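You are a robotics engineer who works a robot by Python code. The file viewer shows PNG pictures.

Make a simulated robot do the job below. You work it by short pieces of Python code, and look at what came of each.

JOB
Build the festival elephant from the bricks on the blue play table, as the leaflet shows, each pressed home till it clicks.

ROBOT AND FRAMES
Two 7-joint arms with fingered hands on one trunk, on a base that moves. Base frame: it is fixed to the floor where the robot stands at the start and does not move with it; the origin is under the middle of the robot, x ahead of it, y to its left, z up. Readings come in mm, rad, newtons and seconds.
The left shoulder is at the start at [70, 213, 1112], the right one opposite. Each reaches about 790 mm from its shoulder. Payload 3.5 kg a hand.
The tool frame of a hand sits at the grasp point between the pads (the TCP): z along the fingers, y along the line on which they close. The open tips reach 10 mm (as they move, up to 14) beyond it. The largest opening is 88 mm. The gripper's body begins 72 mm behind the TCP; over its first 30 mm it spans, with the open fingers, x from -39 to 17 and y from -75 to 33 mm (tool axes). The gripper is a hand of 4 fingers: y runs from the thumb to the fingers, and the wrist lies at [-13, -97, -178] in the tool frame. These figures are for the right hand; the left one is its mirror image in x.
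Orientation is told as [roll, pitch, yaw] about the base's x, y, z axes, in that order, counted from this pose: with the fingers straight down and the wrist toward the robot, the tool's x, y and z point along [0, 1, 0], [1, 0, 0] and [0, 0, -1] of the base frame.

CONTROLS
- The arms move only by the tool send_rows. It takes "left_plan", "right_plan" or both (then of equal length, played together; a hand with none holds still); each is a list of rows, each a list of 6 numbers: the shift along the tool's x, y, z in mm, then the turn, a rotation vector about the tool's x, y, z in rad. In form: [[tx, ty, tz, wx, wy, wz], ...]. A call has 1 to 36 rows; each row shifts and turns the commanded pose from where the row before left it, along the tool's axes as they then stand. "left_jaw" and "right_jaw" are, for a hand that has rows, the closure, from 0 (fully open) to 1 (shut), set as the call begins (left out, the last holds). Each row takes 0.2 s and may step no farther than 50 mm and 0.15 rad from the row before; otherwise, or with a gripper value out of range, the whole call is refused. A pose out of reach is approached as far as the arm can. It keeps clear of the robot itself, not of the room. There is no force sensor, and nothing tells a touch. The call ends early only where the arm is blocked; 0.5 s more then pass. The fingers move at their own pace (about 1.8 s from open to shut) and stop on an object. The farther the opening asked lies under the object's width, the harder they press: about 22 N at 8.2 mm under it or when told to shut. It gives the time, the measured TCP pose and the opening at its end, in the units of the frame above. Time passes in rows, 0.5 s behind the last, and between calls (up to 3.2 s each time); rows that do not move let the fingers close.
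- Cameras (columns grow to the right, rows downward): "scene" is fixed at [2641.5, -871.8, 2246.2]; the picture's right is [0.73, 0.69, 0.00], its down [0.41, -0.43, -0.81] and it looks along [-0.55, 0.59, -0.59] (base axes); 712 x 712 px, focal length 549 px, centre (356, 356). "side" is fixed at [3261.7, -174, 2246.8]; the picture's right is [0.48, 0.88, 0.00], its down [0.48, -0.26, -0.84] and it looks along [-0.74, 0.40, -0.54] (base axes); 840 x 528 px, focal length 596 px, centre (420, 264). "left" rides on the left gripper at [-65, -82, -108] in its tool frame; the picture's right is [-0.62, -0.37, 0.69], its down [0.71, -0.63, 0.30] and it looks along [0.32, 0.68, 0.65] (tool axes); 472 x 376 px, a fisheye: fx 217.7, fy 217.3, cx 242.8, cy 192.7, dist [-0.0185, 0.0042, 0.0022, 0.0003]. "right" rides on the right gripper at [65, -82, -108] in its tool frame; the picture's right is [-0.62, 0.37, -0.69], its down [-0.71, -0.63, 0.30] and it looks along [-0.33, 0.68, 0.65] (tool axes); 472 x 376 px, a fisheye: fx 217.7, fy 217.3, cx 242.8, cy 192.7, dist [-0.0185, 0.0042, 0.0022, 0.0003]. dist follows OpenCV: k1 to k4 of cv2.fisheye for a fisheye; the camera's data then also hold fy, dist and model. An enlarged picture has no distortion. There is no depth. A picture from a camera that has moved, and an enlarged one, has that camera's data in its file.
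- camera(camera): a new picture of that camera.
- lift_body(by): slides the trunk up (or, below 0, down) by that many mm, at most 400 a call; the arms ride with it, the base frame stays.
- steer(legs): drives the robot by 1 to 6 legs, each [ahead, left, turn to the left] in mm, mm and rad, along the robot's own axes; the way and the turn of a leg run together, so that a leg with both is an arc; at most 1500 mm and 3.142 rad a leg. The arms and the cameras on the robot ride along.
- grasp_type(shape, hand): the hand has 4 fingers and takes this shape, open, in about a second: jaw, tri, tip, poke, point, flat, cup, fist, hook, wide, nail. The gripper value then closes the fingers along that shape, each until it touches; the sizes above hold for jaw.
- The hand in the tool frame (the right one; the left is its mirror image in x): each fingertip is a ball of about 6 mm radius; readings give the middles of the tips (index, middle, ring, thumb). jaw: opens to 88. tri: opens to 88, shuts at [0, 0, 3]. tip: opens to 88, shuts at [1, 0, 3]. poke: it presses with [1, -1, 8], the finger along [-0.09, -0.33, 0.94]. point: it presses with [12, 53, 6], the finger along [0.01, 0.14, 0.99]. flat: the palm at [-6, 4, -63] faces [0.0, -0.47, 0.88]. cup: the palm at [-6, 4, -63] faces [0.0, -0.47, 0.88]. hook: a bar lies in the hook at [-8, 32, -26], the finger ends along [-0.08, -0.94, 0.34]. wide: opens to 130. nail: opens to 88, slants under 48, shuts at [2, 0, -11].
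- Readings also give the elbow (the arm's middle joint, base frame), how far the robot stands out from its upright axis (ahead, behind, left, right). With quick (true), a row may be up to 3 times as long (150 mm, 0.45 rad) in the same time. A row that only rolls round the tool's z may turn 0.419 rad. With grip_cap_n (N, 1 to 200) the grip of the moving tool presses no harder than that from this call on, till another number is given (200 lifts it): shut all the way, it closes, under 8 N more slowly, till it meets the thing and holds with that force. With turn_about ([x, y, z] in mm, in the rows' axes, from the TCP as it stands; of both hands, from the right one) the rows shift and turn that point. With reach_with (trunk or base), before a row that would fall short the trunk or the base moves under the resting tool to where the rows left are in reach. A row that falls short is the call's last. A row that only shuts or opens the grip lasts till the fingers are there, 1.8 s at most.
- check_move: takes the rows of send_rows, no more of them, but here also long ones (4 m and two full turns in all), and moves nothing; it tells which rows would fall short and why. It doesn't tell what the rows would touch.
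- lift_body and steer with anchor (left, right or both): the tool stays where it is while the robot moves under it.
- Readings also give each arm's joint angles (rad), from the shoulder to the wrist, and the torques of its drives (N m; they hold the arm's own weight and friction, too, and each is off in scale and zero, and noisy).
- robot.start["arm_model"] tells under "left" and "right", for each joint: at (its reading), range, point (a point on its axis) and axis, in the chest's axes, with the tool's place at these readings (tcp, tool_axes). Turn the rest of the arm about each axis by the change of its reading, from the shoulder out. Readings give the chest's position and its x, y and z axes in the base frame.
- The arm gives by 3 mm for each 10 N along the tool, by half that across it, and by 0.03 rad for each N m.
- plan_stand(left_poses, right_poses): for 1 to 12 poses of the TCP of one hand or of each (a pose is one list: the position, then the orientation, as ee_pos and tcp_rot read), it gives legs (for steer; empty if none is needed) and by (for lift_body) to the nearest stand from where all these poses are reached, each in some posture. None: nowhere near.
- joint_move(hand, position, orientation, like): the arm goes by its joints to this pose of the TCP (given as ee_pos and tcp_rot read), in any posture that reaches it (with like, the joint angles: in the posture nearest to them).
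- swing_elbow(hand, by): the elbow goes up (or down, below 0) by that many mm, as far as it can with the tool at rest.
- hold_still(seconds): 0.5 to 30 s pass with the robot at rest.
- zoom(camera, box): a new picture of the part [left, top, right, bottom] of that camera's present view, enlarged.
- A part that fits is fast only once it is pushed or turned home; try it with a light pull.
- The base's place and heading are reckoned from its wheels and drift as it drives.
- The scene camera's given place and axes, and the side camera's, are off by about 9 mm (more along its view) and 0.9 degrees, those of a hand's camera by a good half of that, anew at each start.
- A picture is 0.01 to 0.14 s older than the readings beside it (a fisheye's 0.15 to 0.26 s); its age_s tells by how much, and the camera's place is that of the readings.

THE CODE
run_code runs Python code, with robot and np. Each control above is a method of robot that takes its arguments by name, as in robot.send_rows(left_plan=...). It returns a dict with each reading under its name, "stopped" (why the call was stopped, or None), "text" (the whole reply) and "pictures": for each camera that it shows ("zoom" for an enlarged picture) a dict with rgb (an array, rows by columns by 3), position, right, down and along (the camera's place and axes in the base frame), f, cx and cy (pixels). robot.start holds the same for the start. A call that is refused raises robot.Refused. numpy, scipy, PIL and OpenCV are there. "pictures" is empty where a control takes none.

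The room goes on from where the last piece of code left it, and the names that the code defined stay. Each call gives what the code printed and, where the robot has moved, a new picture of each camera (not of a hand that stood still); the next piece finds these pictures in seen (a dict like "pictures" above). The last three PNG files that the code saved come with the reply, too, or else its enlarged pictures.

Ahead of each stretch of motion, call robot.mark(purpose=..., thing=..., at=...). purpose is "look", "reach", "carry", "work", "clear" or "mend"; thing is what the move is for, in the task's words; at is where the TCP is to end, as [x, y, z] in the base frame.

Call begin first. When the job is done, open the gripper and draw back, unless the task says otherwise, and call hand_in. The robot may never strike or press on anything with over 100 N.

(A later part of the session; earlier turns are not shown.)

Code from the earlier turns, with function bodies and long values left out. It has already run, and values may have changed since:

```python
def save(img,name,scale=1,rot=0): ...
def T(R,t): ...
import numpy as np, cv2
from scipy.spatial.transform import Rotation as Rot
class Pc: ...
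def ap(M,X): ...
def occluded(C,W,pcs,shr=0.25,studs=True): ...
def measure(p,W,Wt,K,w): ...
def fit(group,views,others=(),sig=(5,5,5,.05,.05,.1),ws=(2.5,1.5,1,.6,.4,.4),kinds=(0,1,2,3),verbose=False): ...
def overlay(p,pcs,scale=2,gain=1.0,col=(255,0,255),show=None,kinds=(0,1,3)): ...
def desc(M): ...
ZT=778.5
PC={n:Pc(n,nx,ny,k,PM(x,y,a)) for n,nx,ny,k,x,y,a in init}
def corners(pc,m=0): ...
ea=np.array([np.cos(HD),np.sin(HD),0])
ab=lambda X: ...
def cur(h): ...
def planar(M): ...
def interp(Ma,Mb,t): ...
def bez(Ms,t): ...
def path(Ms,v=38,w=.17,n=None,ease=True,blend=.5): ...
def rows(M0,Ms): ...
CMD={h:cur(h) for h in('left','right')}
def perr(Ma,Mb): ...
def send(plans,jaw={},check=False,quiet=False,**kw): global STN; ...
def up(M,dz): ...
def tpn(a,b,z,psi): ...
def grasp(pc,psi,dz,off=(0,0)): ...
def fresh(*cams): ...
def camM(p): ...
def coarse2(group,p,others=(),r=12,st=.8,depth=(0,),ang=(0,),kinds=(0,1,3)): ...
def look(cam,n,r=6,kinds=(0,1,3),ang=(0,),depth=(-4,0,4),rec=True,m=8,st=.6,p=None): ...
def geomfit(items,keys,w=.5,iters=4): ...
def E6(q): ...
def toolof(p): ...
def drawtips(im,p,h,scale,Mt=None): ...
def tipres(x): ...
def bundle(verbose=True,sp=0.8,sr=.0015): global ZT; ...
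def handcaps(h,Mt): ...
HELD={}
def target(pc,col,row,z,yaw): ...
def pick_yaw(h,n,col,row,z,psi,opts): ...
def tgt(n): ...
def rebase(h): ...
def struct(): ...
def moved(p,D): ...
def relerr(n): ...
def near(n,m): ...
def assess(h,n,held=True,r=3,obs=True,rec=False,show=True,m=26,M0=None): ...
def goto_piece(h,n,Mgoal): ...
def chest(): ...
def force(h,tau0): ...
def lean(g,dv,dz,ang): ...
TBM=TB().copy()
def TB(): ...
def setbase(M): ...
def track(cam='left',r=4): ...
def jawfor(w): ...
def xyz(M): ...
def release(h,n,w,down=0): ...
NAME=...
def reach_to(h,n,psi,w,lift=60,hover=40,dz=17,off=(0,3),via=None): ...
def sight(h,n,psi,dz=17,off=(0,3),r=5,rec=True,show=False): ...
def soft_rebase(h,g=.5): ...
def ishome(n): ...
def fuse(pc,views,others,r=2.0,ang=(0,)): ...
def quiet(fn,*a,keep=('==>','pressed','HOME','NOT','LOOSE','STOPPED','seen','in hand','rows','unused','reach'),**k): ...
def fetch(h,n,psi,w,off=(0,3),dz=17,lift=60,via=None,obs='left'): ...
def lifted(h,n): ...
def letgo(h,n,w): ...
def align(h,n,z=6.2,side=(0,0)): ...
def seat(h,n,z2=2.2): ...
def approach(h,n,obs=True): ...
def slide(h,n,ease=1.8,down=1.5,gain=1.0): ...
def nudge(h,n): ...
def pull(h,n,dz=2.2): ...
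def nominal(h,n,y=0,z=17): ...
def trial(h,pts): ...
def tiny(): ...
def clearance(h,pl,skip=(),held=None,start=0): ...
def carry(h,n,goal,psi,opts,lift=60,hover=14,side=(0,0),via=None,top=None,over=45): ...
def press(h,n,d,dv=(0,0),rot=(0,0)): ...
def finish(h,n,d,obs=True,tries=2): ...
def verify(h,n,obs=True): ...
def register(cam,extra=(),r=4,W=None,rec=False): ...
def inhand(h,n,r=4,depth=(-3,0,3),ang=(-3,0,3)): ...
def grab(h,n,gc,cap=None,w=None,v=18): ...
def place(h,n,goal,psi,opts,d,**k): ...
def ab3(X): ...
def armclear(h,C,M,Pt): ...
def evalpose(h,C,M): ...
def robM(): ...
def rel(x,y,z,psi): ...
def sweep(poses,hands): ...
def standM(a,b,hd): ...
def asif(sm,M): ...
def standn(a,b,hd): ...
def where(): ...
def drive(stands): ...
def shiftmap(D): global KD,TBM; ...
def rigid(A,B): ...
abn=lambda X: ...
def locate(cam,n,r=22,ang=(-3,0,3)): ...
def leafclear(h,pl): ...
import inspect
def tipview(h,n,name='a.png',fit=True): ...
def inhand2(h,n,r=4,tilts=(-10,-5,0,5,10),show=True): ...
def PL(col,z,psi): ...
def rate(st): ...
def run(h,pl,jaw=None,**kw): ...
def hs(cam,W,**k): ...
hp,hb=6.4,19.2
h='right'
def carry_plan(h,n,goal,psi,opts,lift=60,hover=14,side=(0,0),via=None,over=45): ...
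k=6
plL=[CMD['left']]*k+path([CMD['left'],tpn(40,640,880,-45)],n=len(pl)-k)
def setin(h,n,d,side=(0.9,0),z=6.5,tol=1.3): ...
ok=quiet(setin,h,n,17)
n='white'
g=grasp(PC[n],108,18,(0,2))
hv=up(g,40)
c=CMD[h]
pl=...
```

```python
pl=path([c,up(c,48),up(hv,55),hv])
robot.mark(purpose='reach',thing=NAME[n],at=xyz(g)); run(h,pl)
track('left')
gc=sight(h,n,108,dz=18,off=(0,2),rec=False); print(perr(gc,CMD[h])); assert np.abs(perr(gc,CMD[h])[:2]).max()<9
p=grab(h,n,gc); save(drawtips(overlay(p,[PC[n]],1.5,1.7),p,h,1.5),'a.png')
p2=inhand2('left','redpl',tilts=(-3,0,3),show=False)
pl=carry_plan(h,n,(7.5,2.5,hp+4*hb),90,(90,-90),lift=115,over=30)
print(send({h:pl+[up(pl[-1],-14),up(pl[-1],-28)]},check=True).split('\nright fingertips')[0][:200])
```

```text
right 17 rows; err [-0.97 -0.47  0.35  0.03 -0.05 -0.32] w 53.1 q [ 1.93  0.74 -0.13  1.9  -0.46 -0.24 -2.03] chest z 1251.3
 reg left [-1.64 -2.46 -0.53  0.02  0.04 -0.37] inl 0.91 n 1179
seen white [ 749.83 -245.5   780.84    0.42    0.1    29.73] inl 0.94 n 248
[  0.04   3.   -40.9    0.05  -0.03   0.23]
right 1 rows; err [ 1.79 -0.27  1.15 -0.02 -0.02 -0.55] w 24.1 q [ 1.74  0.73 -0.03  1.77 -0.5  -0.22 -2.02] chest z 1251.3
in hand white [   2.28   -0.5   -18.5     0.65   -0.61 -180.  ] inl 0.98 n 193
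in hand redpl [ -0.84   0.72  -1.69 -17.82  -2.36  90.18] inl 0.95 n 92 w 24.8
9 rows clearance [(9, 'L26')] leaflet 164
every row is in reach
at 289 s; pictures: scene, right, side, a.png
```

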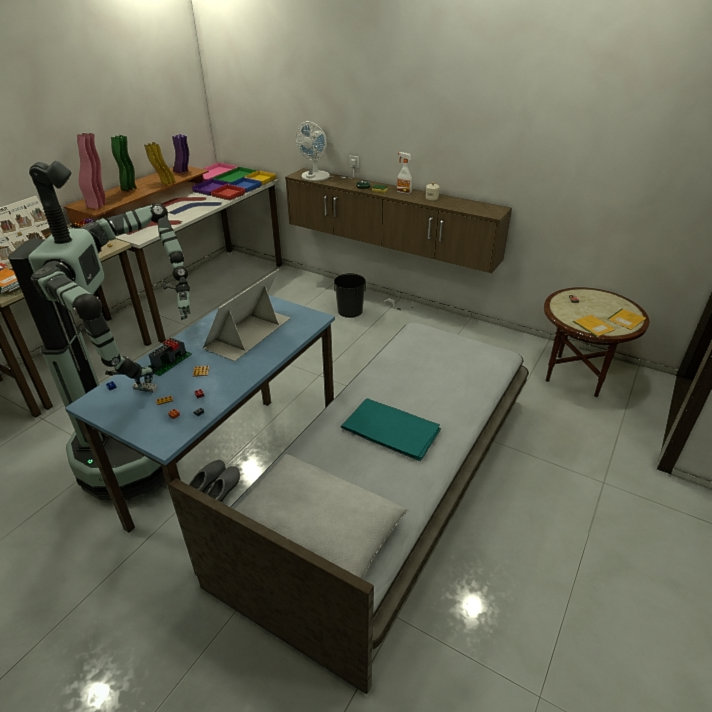

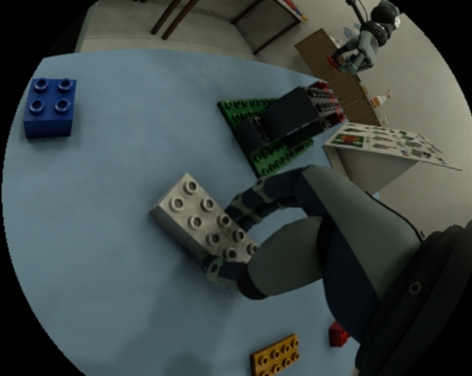

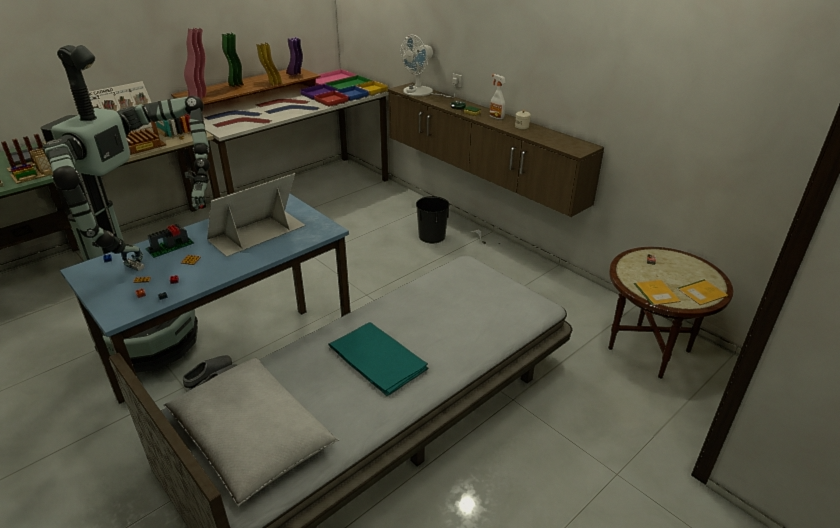

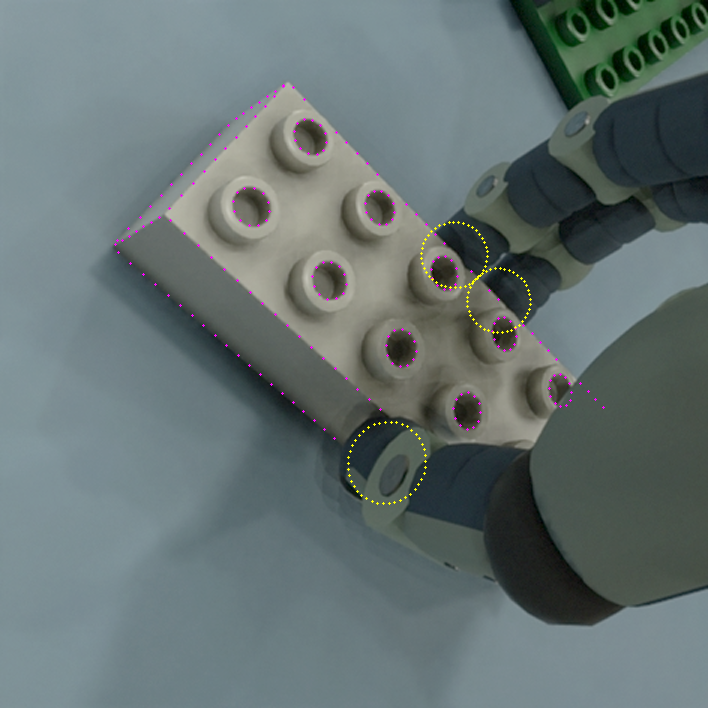

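```python
robot.mark(purpose='carry',thing=NAME[n],at=xyz(tgt(n)@np.linalg.inv(HELD[h,n])))
run(h,pl); v=assess(h,n,rec=True,r=4); e=relerr(n)
assert np.abs(e[:2]).max()<7 and 8<e[2]<19 and np.abs(e[3:]).max()<6
ok=quiet(setin,h,n,12,side=(0,0)); print(ok)
p2=inhand2('left','redpl',tilts=(-3,0,3),show=False)
```

```text
right 9 rows; err [-0.76 -1.43 -0.13 -0.18  0.11  0.12] w 26.1 q [ 2.01  0.41  0.19  2.2  -0.29  0.34 -1.41] chest z 1251.6
 reg right [-0.08  0.34 -1.9   0.12  0.03  0.19] inl 0.83 n 833
 reg left [ 0.26 -0.37 -0.25  0.04  0.01  0.  ] inl 0.92 n 1086
    right [ 1.27 -1.18 14.99  0.01 -0.46  0.24] 0.98/168 | left [ 1.34 -1.04 15.21 -0.01 -0.95  0.11] 0.97/147
 ==> white [ 1.4  -1.12 15.09  0.02 -0.79  0.19] sd [0.17 0.19 0.21 0.22 0.17 0.16]
 slip in hand [-0.29  1.05 -0.44  0.58  0.29  0.08] w 26.1
 ==> white [ 0.2   0.54  5.96  0.24 -0.29  0.29]
 slip in hand [-0.03  0.14 -0.01  0.31  0.01 -0.02] w 26.3
 ==> white [-0.18 -0.04  3.51 -0.16 -0.06  0.  ]
 slip in hand [ 0.02  0.03  0.1   0.11 -0.1   0.27] w 26.3
pressed: give [0.26 1.49 5.87] F [ -3.23   4.51 -21.54]
 ==> white [-0.21 -0.04 -0.1   0.02  0.09  0.07]
 slip in hand [-0.6   0.55  1.92  0.18  0.05  0.03] w 23.6
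 ==> white [-0.23 -0.03 -0.05 -0.    0.12  0.07]
 slip in hand [ 0.11 -0.32 -1.24 -0.31  0.11 -0.17] w 22.9
HOME
True
in hand redpl [ -0.86   0.89  -1.62 -18.13  -2.43  90.23] inl 0.97 n 91 w 24.8
at 296 s; pictures: scene, right, side, a.png
```

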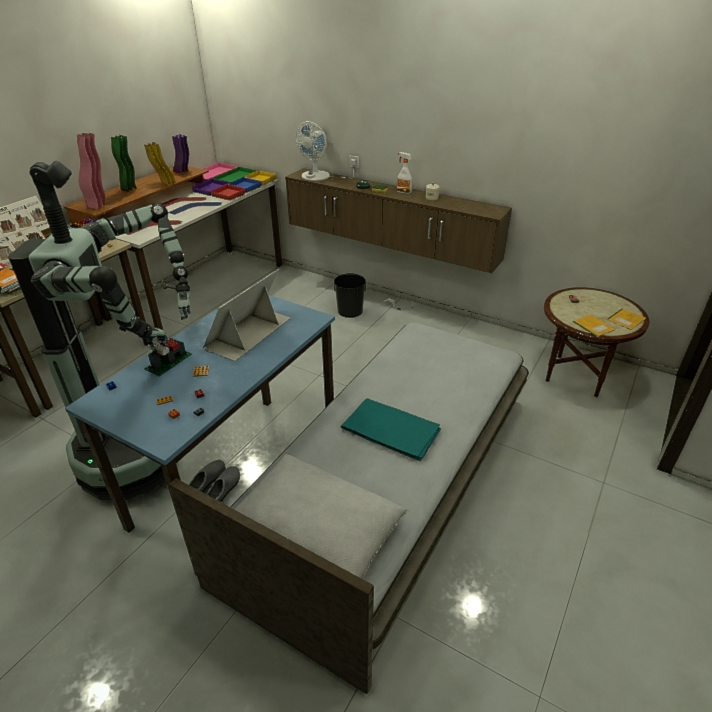

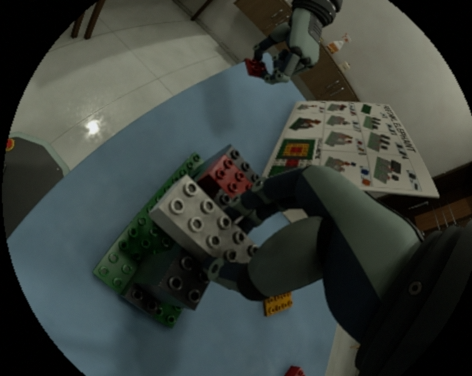

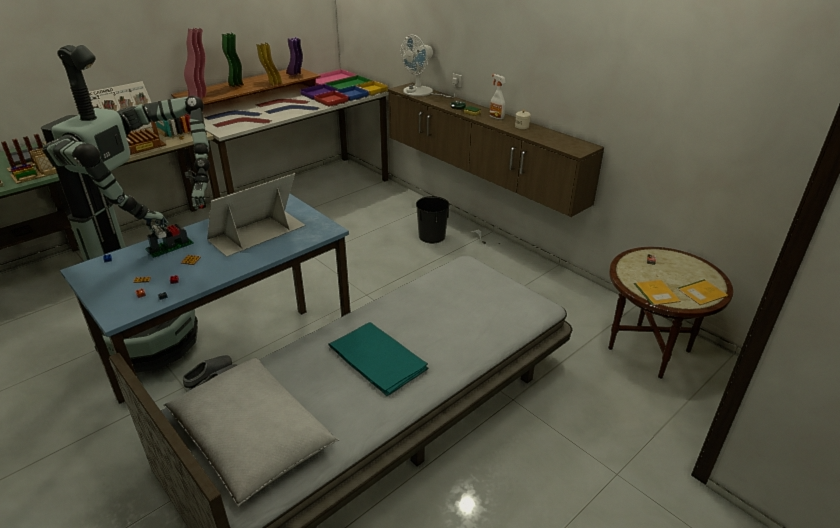

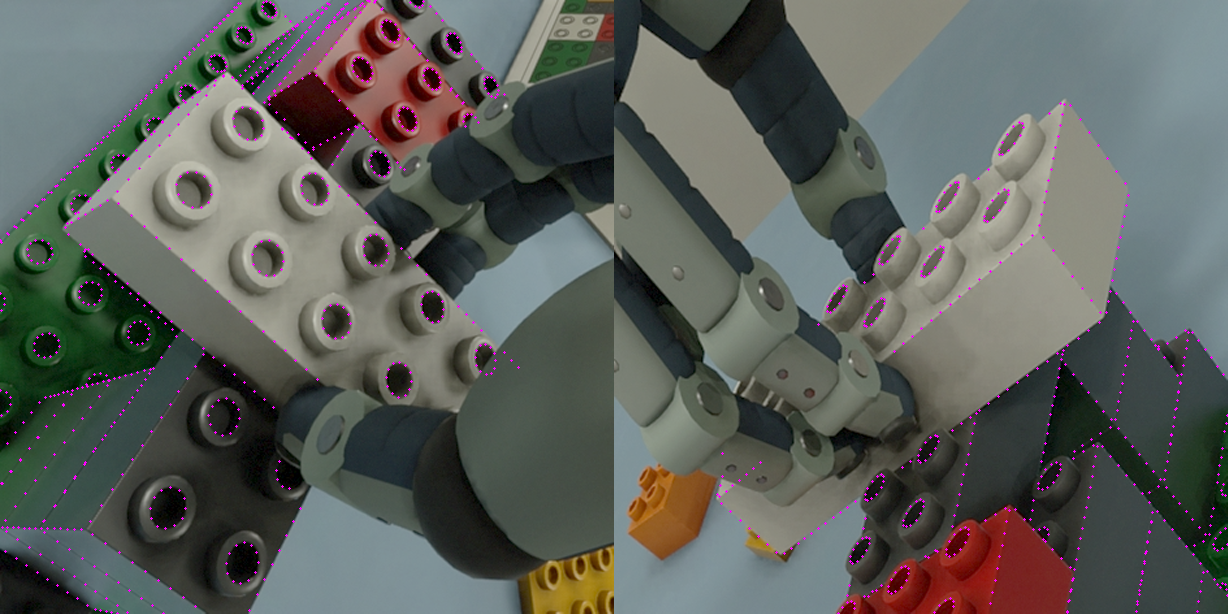

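```python
w0=where(); print(w0)
REQ={
 's22p':('right',[[(482,259,ZT+14,80.5),(482,259,ZT+55,80.5)]]),
 's22':('right',[[PL(9.5,97,180),PL(9.5,150,180)]]),
 's22p_':('right',[[(482,259,ZT+14,-99.5),(482,259,ZT+55,-99.5)]]),
 's22_':('right',[[PL(9.5,97,0),PL(9.5,140,0)]]),
 'y24p':('right',[[(309,239,ZT-4,-35.5)],[(309,239,ZT-4,144.5)]]),
 'y24':('right',[[PL(3.5,85,90),PL(3.5,140,90)]]),
 'orp':('right',[[(411,197,ZT+17,82)]]),
 'blp':('right',[[(51,186,ZT+17,p_),(51,186,ZT+80,p_)] for p_ in(-19,71,161,-109)]),
 'r22p':('right',[[(408,340,ZT+17,63)]]),
 'y44p':('right',[[(297,460,ZT+23,37.5)],[(297,460,ZT+23,127.5)]]),
 'top90':('right',[[PL(3.5,152,90),PL(3.5,195,90)]]),
 'rpl':('left',[[PL(7.5,104,-90),PL(7.5,150,-90)]]),
 'obs':('left',[[(40,640,880,-45)]]),
}
for st_ in [(*w0,z) for z in(1100,1150,1200,1250)]+[(w0[0]+dx,w0[1]+dy,w0[2]+dt,z) for dx,dy,dt in[(30,0,0),(50,0,0),(40,-20,8),(20,0,12),(0,0,15),(60,20,0)] for z in(1200,1250)]:
    print(np.round(st_),{k:float(v) for k,v in rate(st_).items() if v<.2})
```

```text
[-258.33  307.18   31.24]
[-258.  307.   31. 1100.] {'s22p_': 0.0, 's22_': 0.0, 'blp': 0.0}
[-258.  307.   31. 1150.] {'s22p': 0.0, 's22p_': 0.0, 's22_': 0.0, 'blp': 0.03}
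[-258.  307.   31. 1200.] {'s22p': 0.0, 's22p_': 0.0, 's22_': 0.03, 'blp': 0.12}
[-258.  307.   31. 1250.] {'s22p': 0.0, 's22p_': 0.0, 's22_': 0.12}
[-228.  307.   31. 1200.] {'s22p': 0.12, 's22p_': 0.0, 's22_': 0.0, 'blp': 0.03, 'top90': 0.12}
[-228.  307.   31. 1250.] {'s22p': 0.0, 's22p_': 0.0, 's22_': 0.03}
[-208.  307.   31. 1200.] {'s22p_': 0.0, 's22_': 0.0, 'blp': 0.03, 'top90': 0.12}
[-208.  307.   31. 1250.] {'s22p': 0.03, 's22p_': 0.0, 's22_': 0.03, 'blp': 0.12, 'top90': 0.12}
[-218.  287.   39. 1200.] {'s22p_': 0.0, 's22_': 0.0, 'y24': 0.12, 'blp': 0.0, 'top90': 0.12}
[-218.  287.   39. 1250.] {'s22p': 0.12, 's22p_': 0.0, 's22_': 0.03, 'blp': 0.12, 'top90': 0.12}
[-238.  307.   43. 1200.] {'s22p_': 0.0, 's22_': 0.0, 'y24': 0.03, 'blp': 0.0, 'top90': 0.03}
[-238.  307.   43. 1250.] {'s22p': 0.0, 's22p_': 0.0, 's22_': 0.0, 'y24': 0.12, 'blp': 0.12, 'top90': 0.03, 'rpl': 0.12}
[-258.  307.   46. 1200.] {'s22p': 0.12, 's22p_': 0.0, 's22_': 0.0, 'y24': 0.12, 'blp': 0.0, 'top90': 0.03, 'rpl': 0.03}
[-258.  307.   46. 1250.] {'s22p': 0.0, 's22p_': 0.0, 's22_': 0.0, 'blp': 0.12, 'top90': 0.12, 'rpl': 0.03}
[-198.  327.   31. 1200.] {'s22p_': 0.0, 's22_': 0.0, 'y24': 0.12, 'blp': 0.0, 'top90': 0.03}
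[-198.  327.   31. 1250.] {'s22p_': 0.0, 's22_': 0.0, 'blp': 0.12, 'top90': 0.12}
at 296 s; pictures: none, as the robot has not moved
```

```python
def tryseq(h,st,seq,start=None):
    sm=TBM@standM(*st); Ms=[CMD[h],up(CMD[h],40)]+[asif(sm,tpn(*s)) for s in seq]
    pl=[]; idx=[]
    for a,b in zip(Ms[:-1],Ms[1:]):
        pl+=[interp(a,b,.5),b] if np.linalg.norm(Rot.from_matrix(a[:3,:3].T@b[:3,:3]).as_rotvec())>1 else [b]; idx.append(len(pl))
    t=send({h:pl},check=True).split('\n'+h+' fingertips')[0]
    return t[:260],idx[1:]
seqA=[(330,330,920,85),(482,259,ZT+55,80.5),(482,259,ZT+13,80.5),(470,262,ZT+90,85),(250,340,ZT+150,140),PL(9.5,140,180),PL(9.5,85,180),PL(9.5,150,180)]
seqB=[(309,239,ZT+60,144.5),(309,239,ZT-8,144.5),(300,300,ZT+130,120),PL(3.5,130,90),PL(3.5,70,90),PL(3.5,140,90),(411,197,ZT+60,82),(411,197,ZT+17,82),(300,330,ZT+150,85),PL(3.5,150,90),PL(3.5,95,90),PL(3.5,160,90)]
seqC=[(170,300,ZT+130,80),(51,186,ZT+60,71),(51,186,ZT+17,71),(80,220,ZT+120,75),(150,380,ZT+170,85),PL(3.5,170,90),PL(3.5,115,90),PL(3.5,175,90),(408,340,ZT+17,63),(297,460,ZT+60,37.5),(297,460,ZT+10,37.5),(290,460,ZT+190,50),PL(3.5,190,90),PL(3.5,140,90)]
for st_ in [(-210,307,31),(-200,315,32),(-205,300,36),(-190,310,31)]:
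    print(st_)
    for s in(seqA,seqB,seqC): print('   ',tryseq('right',st_,s))
```

```text
(-210, 307, 31)
    ('every row is in reach', [2, 3, 4, 5, 6, 7, 8, 9])
    ('every row is in reach', [2, 3, 4, 5, 6, 7, 8, 9, 10, 11, 12, 13])
    ('right hand would fall short: row 5, 6, 7, 8 (row 5: joint 4 at its end (1 is at the shoulder); short by 40.0 mm and 0.017 rad; another posture of the arm reaches the last pose; with reach_with the robot looks for a place from which the rows are in reach)', [2, 3, 4, 5, 6, 7, 8, 9, 10, 11, 12, 13, 14, 15])
(-200, 315, 32)
    ('every row is in reach', [2, 3, 4, 5, 6, 7, 8, 9])
    ('every row is in reach', [2, 3, 4, 5, 6, 7, 8, 9, 10, 11, 12, 13])
    ('right hand would fall short: row 5, 6, 7, 8, 9, 10 (row 5: joint 4 at its end (1 is at the shoulder); short by 42.0 mm and 0.017 rad; another posture of the arm reaches the last pose; with reach_with the robot looks for a place from which the rows are in reach', [2, 3, 4, 5, 6, 7, 8, 9, 10, 11, 12, 13, 14, 15])
(-205, 300, 36)
    ('every row is in reach', [2, 3, 4, 5, 6, 7, 8, 9])
    ('every row is in reach', [2, 3, 4, 5, 6, 7, 8, 9, 10, 11, 12, 13])
    ('right hand would fall short: row 5, 6, 7, 8, 9, 10 (row 5: joint 4 at its end (1 is at the shoulder); short by 45.0 mm and 0.017 rad; another posture of the arm reaches the last pose; with reach_with the robot looks for a place from which the rows are in reach', [2, 3, 4, 5, 6, 7, 8, 9, 10, 11, 12, 13, 14, 15])
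(-190, 310, 31)
    ('every row is in reach', [2, 3, 4, 5, 6, 7, 8, 9])
    ('every row is in reach', [2, 3, 4, 5, 6, 7, 8, 9, 10, 11, 12, 13])
    ('right hand would fall short: row 3, 5, 6, 7, 8, 9, 10 (row 3: joint 4 at its end (1 is at the shoulder); short by 133.0 mm and 0.105 rad; another posture of the arm reaches the last pose; with reach_with the robot looks for a place from which the rows are in r', [2, 3, 4, 5, 6, 7, 8, 9, 10, 11, 12, 13, 14, 15])
at 296 s; pictures: scene, side
```

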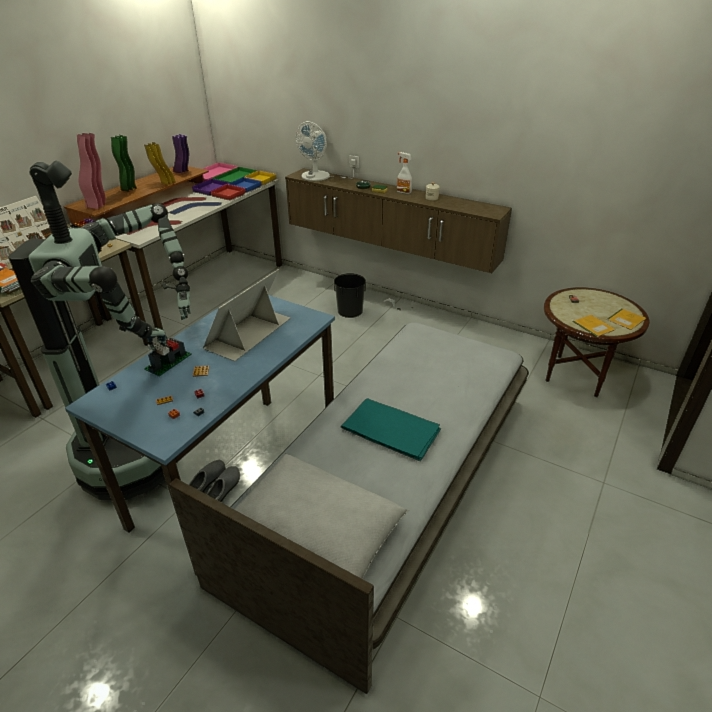

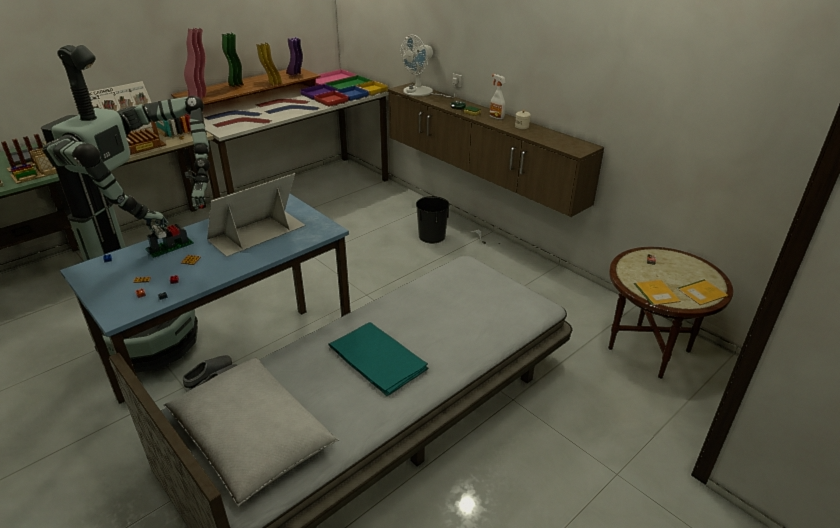

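```python
seqC=[(230,400,ZT+150,80),(220,200,ZT+90,75),(51,186,ZT+55,71),(51,186,ZT+17,71),(70,186,ZT+60,71),(220,200,ZT+100,75),(230,420,ZT+170,85),PL(3.5,170,90),PL(3.5,115,90),PL(3.5,175,90),(408,340,ZT+17,63),(297,460,ZT+60,37.5),(297,460,ZT+10,37.5),(290,460,ZT+190,50),PL(3.5,190,90),PL(3.5,140,90)]
for st_ in [(-235,307,31),(-222,307,31),(-210,307,31)]:
    print(st_)
    for s in(seqA,seqC): print('   ',tryseq('right',st_,s)[0])
    print('   ',tryseq('left',st_,[(100,600,ZT+150,-70),PL(7.5,150,-90),PL(7.5,95,-90),PL(7.5,150,-90),(60,660,930,-50)])[0])
```

```text
(-235, 307, 31)
    right hand would fall short: row 3, 4 (row 3: the arm is stretched; short by 5.0 mm and 0.0 rad; another posture of the arm reaches the last pose; with reach_with the robot looks for a place from which the rows are in reach)
    every row is in reach
    every row is in reach
(-222, 307, 31)
    right hand would fall short: row 4 (row 4: the arm is stretched; short by 18.0 mm and 0.0 rad; another posture of the arm reaches the last pose; with reach_with the robot looks for a place from which the rows are in reach)
    every row is in reach
    every row is in reach
(-210, 307, 31)
    every row is in reach
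    every row is in reach
    every row is in reach
at 296 s; pictures: scene, side
```

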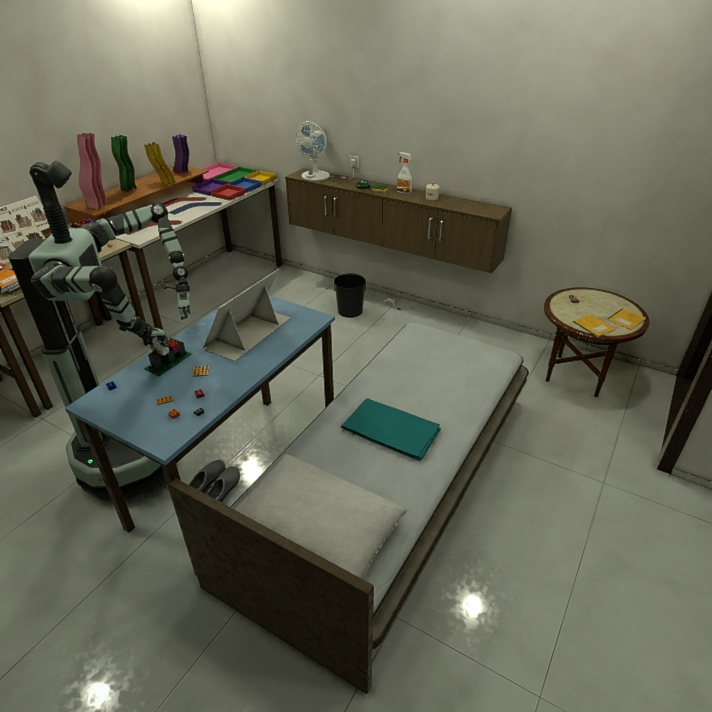

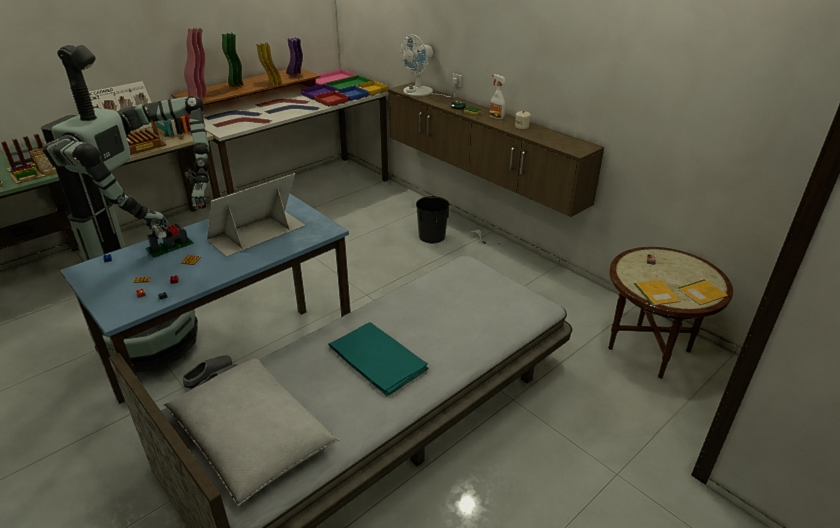

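```python
letgo(h,n,52)
n='s22'
g=grasp(PC[n],80.5,14,(0,2)); hv=up(g,44); c=CMD[h]
ea_now=TBM[:3,:3]@ea
pre=T(hv[:3,:3],hv[:3,3]-ea_now*57)
pl=path([c,up(c,42),tpn(260,350,915,86),pre]); print(clearance(h,pl))
robot.mark(purpose='reach',thing=NAME[n],at=xyz(g)); run(h,pl)
w0=where(); drive([(w0[0]+57,w0[1],w0[2])])
p=track('left',r=6); print(where(), ab(ap(np.linalg.inv(TBM),PC['base'].M[:3,3])))
gc=sight(h,n,80.5,dz=14,off=(0,2),rec=False,r=10,show=True); print(perr(gc,CMD[h]))
p2=inhand2('left','redpl',tilts=(-3,0,3),show=False)
```

```text
lifted [-0.11  0.25]
[(8, 'L26'), (10, 'white'), (18, 'white'), (25, 'white'), (49, 'white'), (79, 'white'), (94, 'y24'), (76, 'red22'), (53, 'red22'), (40, 'red22'), (32, 'red22'), (29, 'orange')]
right 12 rows; err [-1.28  0.73 -2.06  0.29  0.01  0.04] w 52.2 q [ 1.46  0.72  0.31  0.78 -0.53 -0.65 -1.26] chest z 1251.9
now [-200.5   309.5    30.95] ['trunk travel left (down, up): [-816.0, 24.0]']
 reg left [-2.05 -2.73  2.04  0.03 -0.08 -0.15] inl 0.94 n 1251
[-200.5   309.5    30.95] [116.89 436.38]
seen s22 [1041.01 -179.77  782.63    0.07   -0.75 -176.76] inl 0.77 n 116
[ -2.72  -2.32 -41.66   0.15  -0.24   1.04]
in hand redpl [ -0.81   0.82  -1.74 -18.36  -2.39  90.21] inl 0.93 n 84 w 24.8
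at 303 s; pictures: scene, right, left, side, s.png
```

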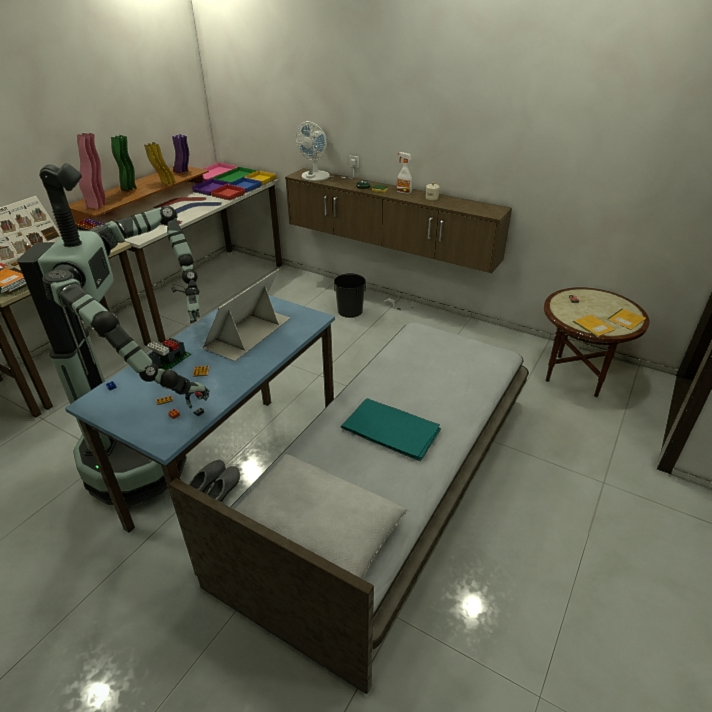

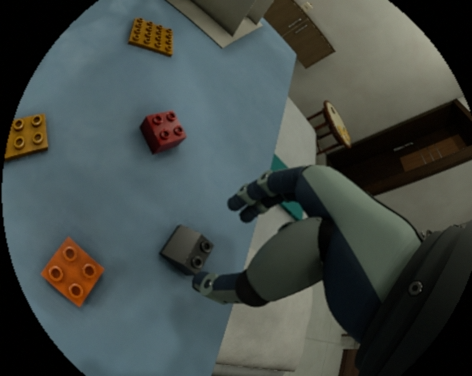

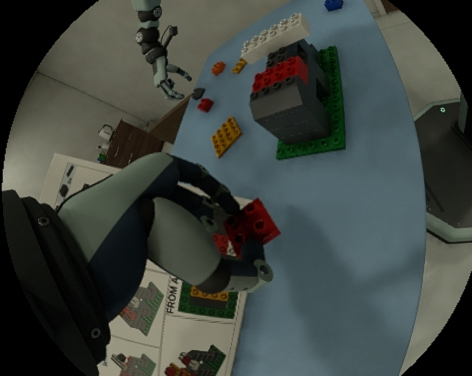

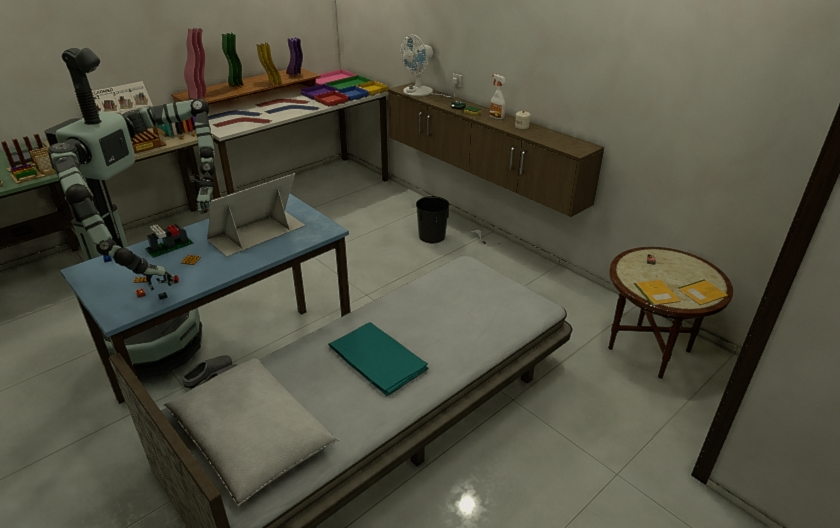

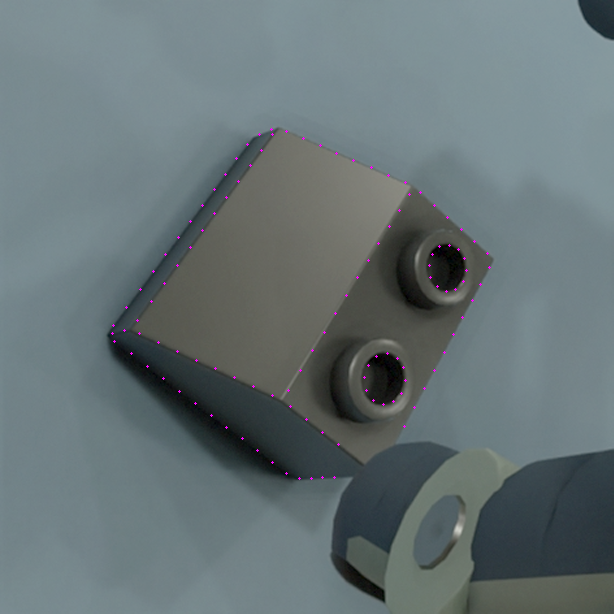

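```python
pc=PC[n]; fresh(h); p=hs(h,corners(pc,8)); res=[]; M0=pc.M.copy(); d=M0[:3,3]-p['position']; d/=np.linalg.norm(d)
for dd in(-2,0,2,4):
    pc.M=T(M0[:3,:3],M0[:3,3]+d*dd); coarse2(pc,p,r=1.5,st=.3,ang=(-1.5,0,1.5))
    f=fit(pc,[p],sig=(3,3,3,.01,.01,.05),ws=(1.,.7,.5,.35,.3,.3),kinds=(0,1,3)); print(desc(pc.M),round(f['inl'],2),f['n']); res.append((f['inl']*f['n'],pc.M.copy()))
pc.M=planar(max(res,key=lambda x:x[0])[1]); Mt=toolof(p); g=grasp(pc,80.5,14,(-2.5,2))
gc=CMD[h]@np.linalg.inv(T(interp(Mt,cur(h),.5)[:3,:3],Mt[:3,3]))@g; print(perr(gc,CMD[h]))
p=grab(h,n,gc); save(drawtips(overlay(p,[PC[n]],1.5,1.7),p,h,1.5),'a.png')
pl=carry_plan(h,n,(9.5,2.5,hp+4*hb),180,(0,),lift=70,side=(7,0),via=[tpn(300,310,915,135)],over=28)
print(send({h:pl+[up(pl[-1],-14),up(pl[-1],-28)]},check=True).split('\nright fingertips')[0][:200])
```

```text
[1041.03 -179.88  782.76    0.12    0.09 -176.95] 0.77 112
[1041.04 -179.86  782.71    0.12    0.08 -176.94] 0.79 112
[1041.06 -179.84  782.68    0.12    0.06 -176.93] 0.8 112
[1041.65 -179.27  781.59   -0.11   -0.03 -176.66] 0.67 113
[ -0.18  -2.26 -41.61   0.15  -0.24   0.87]
right 1 rows; err [ 1.07  1.23 -0.83  0.18 -0.11  0.03] w 25.3 q [ 1.18  0.66  0.56  0.46 -0.51 -0.79 -1.3 ] chest z 1252.6
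in hand s22 [  0.81  -1.05 -15.82   0.51   1.08  -0.45] inl 0.75 n 76
16 rows clearance [(8, 'white'), (7, 'white')] leaflet 202
every row is in reach
at 307 s; pictures: scene, right, side, a.png
```

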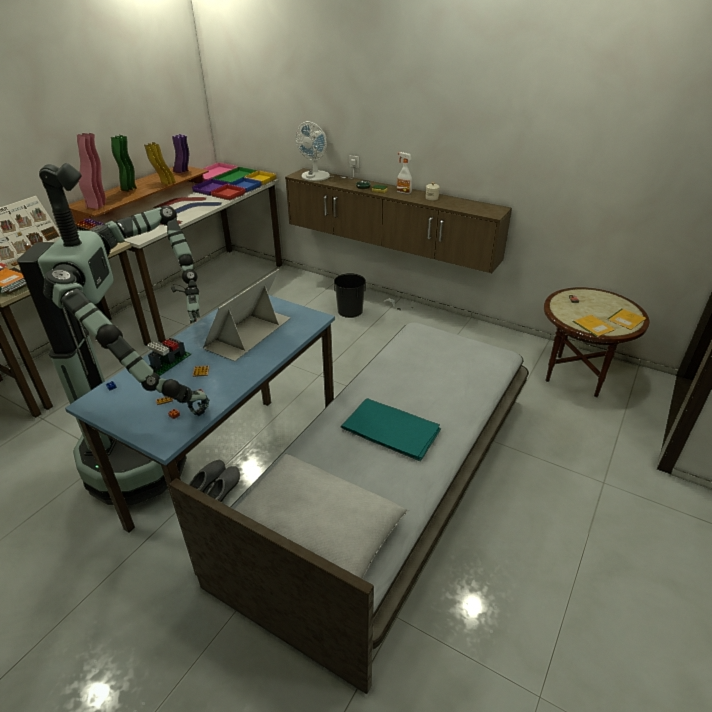

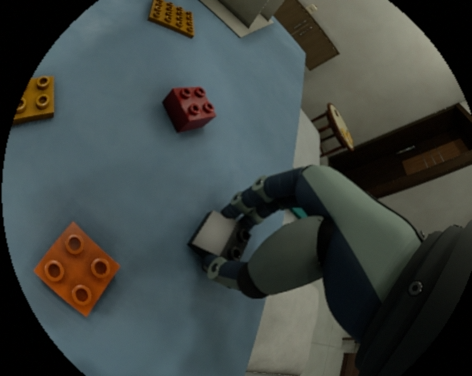

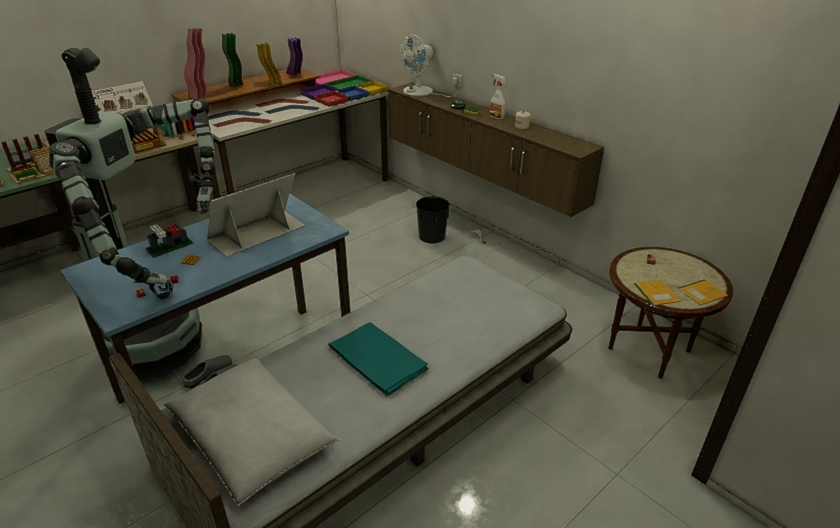

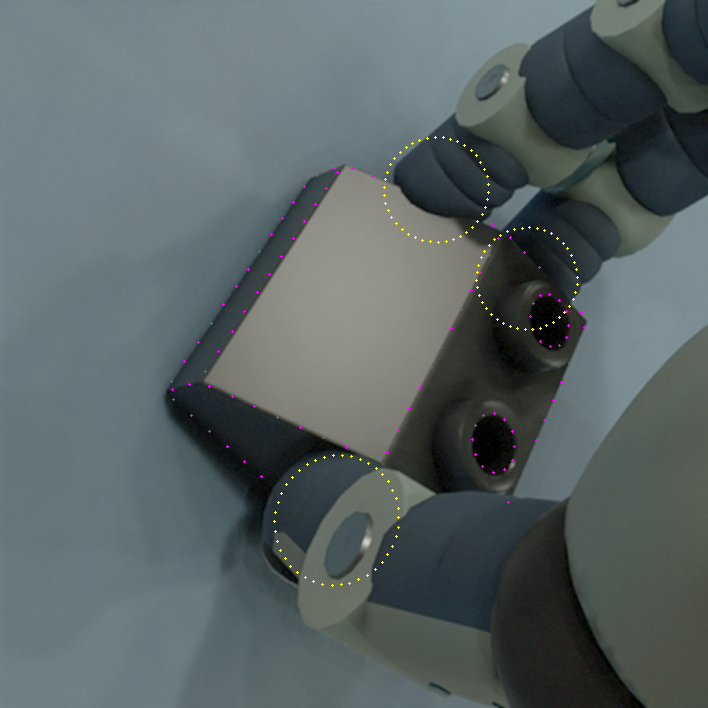

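```python
robot.mark(purpose='carry',thing=NAME[n],at=xyz(tgt(n)@np.linalg.inv(HELD[h,n])))
run(h,pl); v=assess(h,n,rec=True,r=4)
```

```text
right 16 rows; err [-0.25  1.28 -1.14 -0.05 -0.13 -0.17] w 26.1 q [ 2.01 -0.2  -0.09  1.95 -0.63 -0.54 -2.29] chest z 1253.0
 reg right [ 2.42  0.53 -0.32 -0.1  -0.05  0.17] inl 0.89 n 498
 reg left [ 2.15  1.06  0.65 -0.07  0.03 -0.06] inl 0.94 n 1246
    right [ 6.59 -1.32 14.59 -0.61 -2.37  1.16] 0.73/67 | left [ 6.52 -1.47 14.44  0.06 -1.96  1.43] 0.77/53
 ==> s22 [ 6.51 -1.44 14.45 -0.32 -2.17  1.13] sd [0.27 0.22 0.27 0.78 0.6  0.64]
 slip in hand [ 0.2   0.68  0.25 -0.45 -2.05  1.22] w 26.1
at 311 s; pictures: scene, right, side, a.png
```

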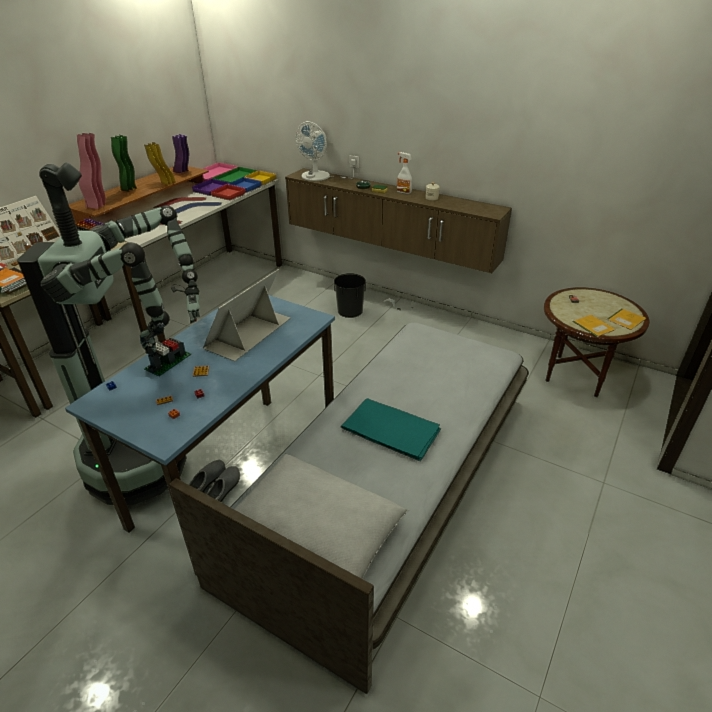

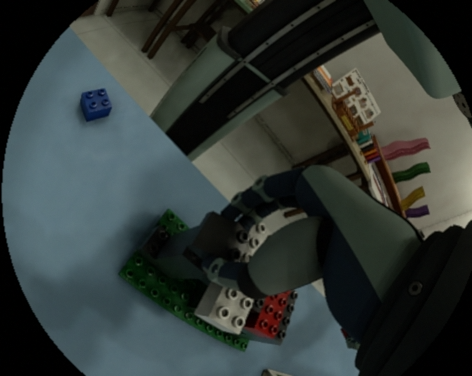

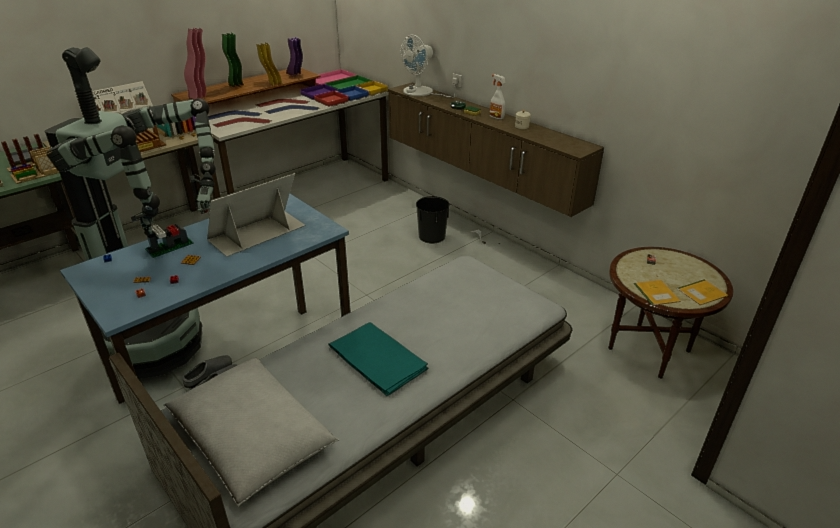

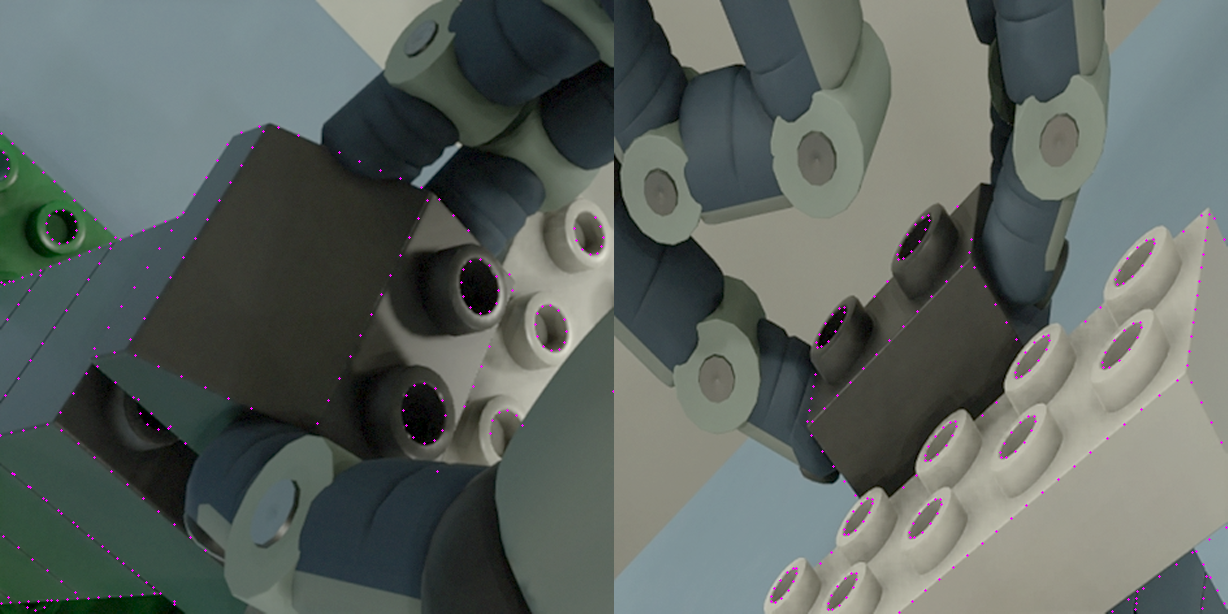

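```python
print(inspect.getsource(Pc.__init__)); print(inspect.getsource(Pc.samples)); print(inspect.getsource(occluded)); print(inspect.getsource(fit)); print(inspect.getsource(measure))
save(np.hstack([cv2.resize(np.clip(255*(x['rgb']/255.)**(1/2.2),0,255).astype(np.uint8),None,fx=1.5,fy=1.5,interpolation=cv2.INTER_CUBIC) for x in v]),'a.png')
```

```text
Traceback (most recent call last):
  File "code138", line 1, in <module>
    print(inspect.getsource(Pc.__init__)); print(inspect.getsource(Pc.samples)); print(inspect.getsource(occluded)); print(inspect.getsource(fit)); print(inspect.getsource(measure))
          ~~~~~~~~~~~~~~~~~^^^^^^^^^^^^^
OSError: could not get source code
at 311 s; pictures: none, as the robot has not moved
```

```python
pc=PC['s22']; print({k:(v_ if np.size(v_)<12 else np.shape(v_)) for k,v_ in vars(pc).items() if not isinstance(v_,dict)})
X,Tn,K=pc.samples(2.5)
for k in np.unique(K): 
    x=X[K==k]; print(k,len(x),'x',np.unique(x[:,0].round(1))[[0,-1]],'z',np.unique(x[:,2].round(1)).tolist()[:30])
print(np.unique(X[(K==0)&(np.abs(Tn[:,1])>.9)][:,[0,2]].round(2),axis=0))
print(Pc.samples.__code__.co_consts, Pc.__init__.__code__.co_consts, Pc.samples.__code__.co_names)
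save(np.hstack([cv2.resize(np.clip(255*(x['rgb']/255.)**(1/2.2),0,255).astype(np.uint8),None,fx=1.5,fy=1.5,interpolation=cv2.INTER_CUBIC) for x in v]),'a.png')
```

```text
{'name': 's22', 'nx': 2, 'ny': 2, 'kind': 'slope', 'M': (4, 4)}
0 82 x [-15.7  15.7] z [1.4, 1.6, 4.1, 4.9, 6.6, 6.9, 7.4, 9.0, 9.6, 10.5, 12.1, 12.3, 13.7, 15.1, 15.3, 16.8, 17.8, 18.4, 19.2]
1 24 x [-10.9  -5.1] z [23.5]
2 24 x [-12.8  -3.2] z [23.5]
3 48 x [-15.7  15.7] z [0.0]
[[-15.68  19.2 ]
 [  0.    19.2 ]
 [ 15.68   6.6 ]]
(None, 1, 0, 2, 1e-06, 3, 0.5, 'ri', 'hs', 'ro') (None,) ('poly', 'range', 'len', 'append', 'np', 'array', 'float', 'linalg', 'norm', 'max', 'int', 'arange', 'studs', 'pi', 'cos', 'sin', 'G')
at 311 s; pictures: a.png
```

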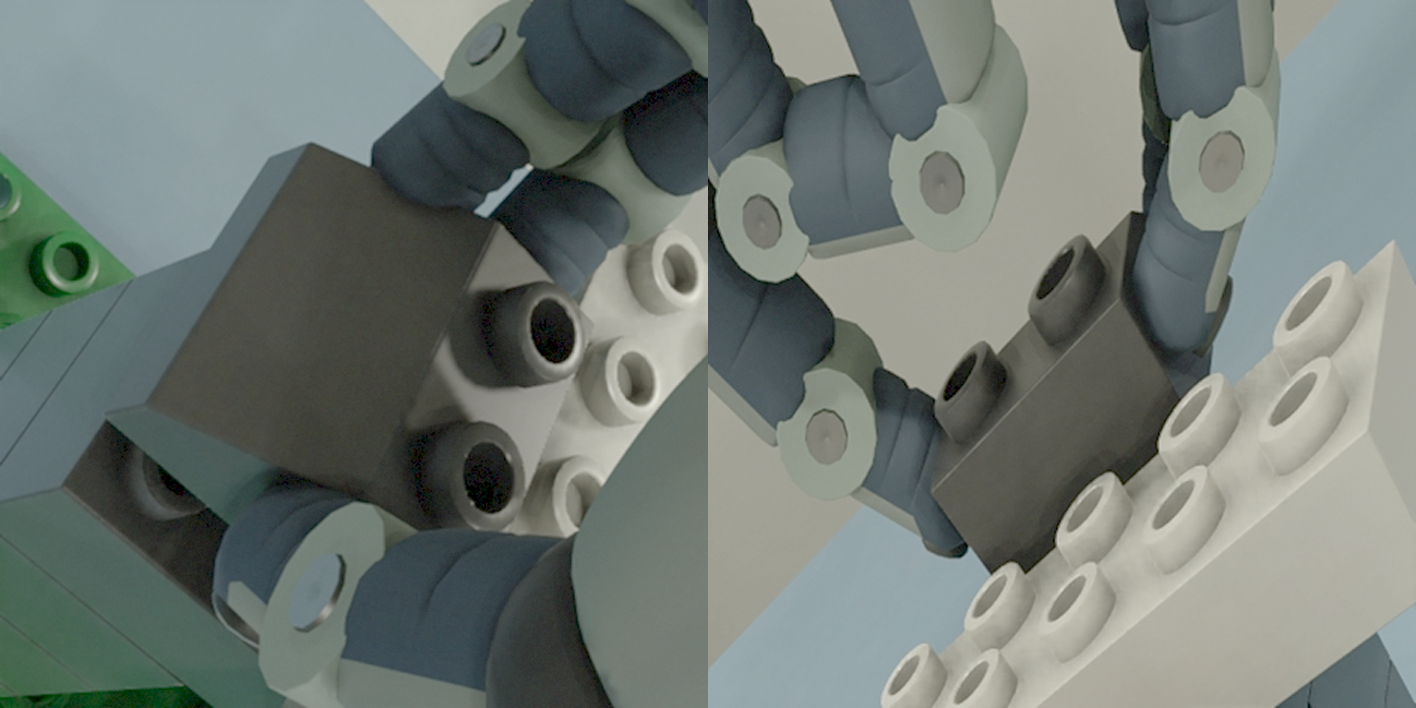

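```python
ok=quiet(setin,h,n,11.5,side=(0.9,0)); print(ok)
```

```text
==> s22 [ 2.38  1.46  5.93  0.36  0.04 -1.05]
 slip in hand [-0.14  0.09 -0.27  0.24  0.2  -1.12] w 26.5
 ==> s22 [-0.13  0.49  5.19 -0.07 -0.3   0.44]
 slip in hand [-0.1   0.22  0.15  0.23 -0.38  0.43] w 26.5
 ==> s22 [ 0.22  0.03  3.5   0.07 -0.65  0.03]
 slip in hand [ 0.46 -0.03  0.18 -0.21 -0.52  0.18] w 27.0
pressed: give [-0.75  2.4   8.19] F [ -3.26   1.33 -20.96]
 ==> s22 [ 0.18 -0.04  0.04 -0.15 -0.47 -0.22]
 slip in hand [-0.41 -0.22  1.25 -0.16  0.06 -0.27] w 23.9
 ==> s22 [ 0.15 -0.    0.09 -0.07 -0.43 -0.12]
 slip in hand [ 0.01  0.15 -1.25  0.02 -0.31  0.17] w 23.3
HOME
True
at 316 s; pictures: scene, right, side, a.png
```

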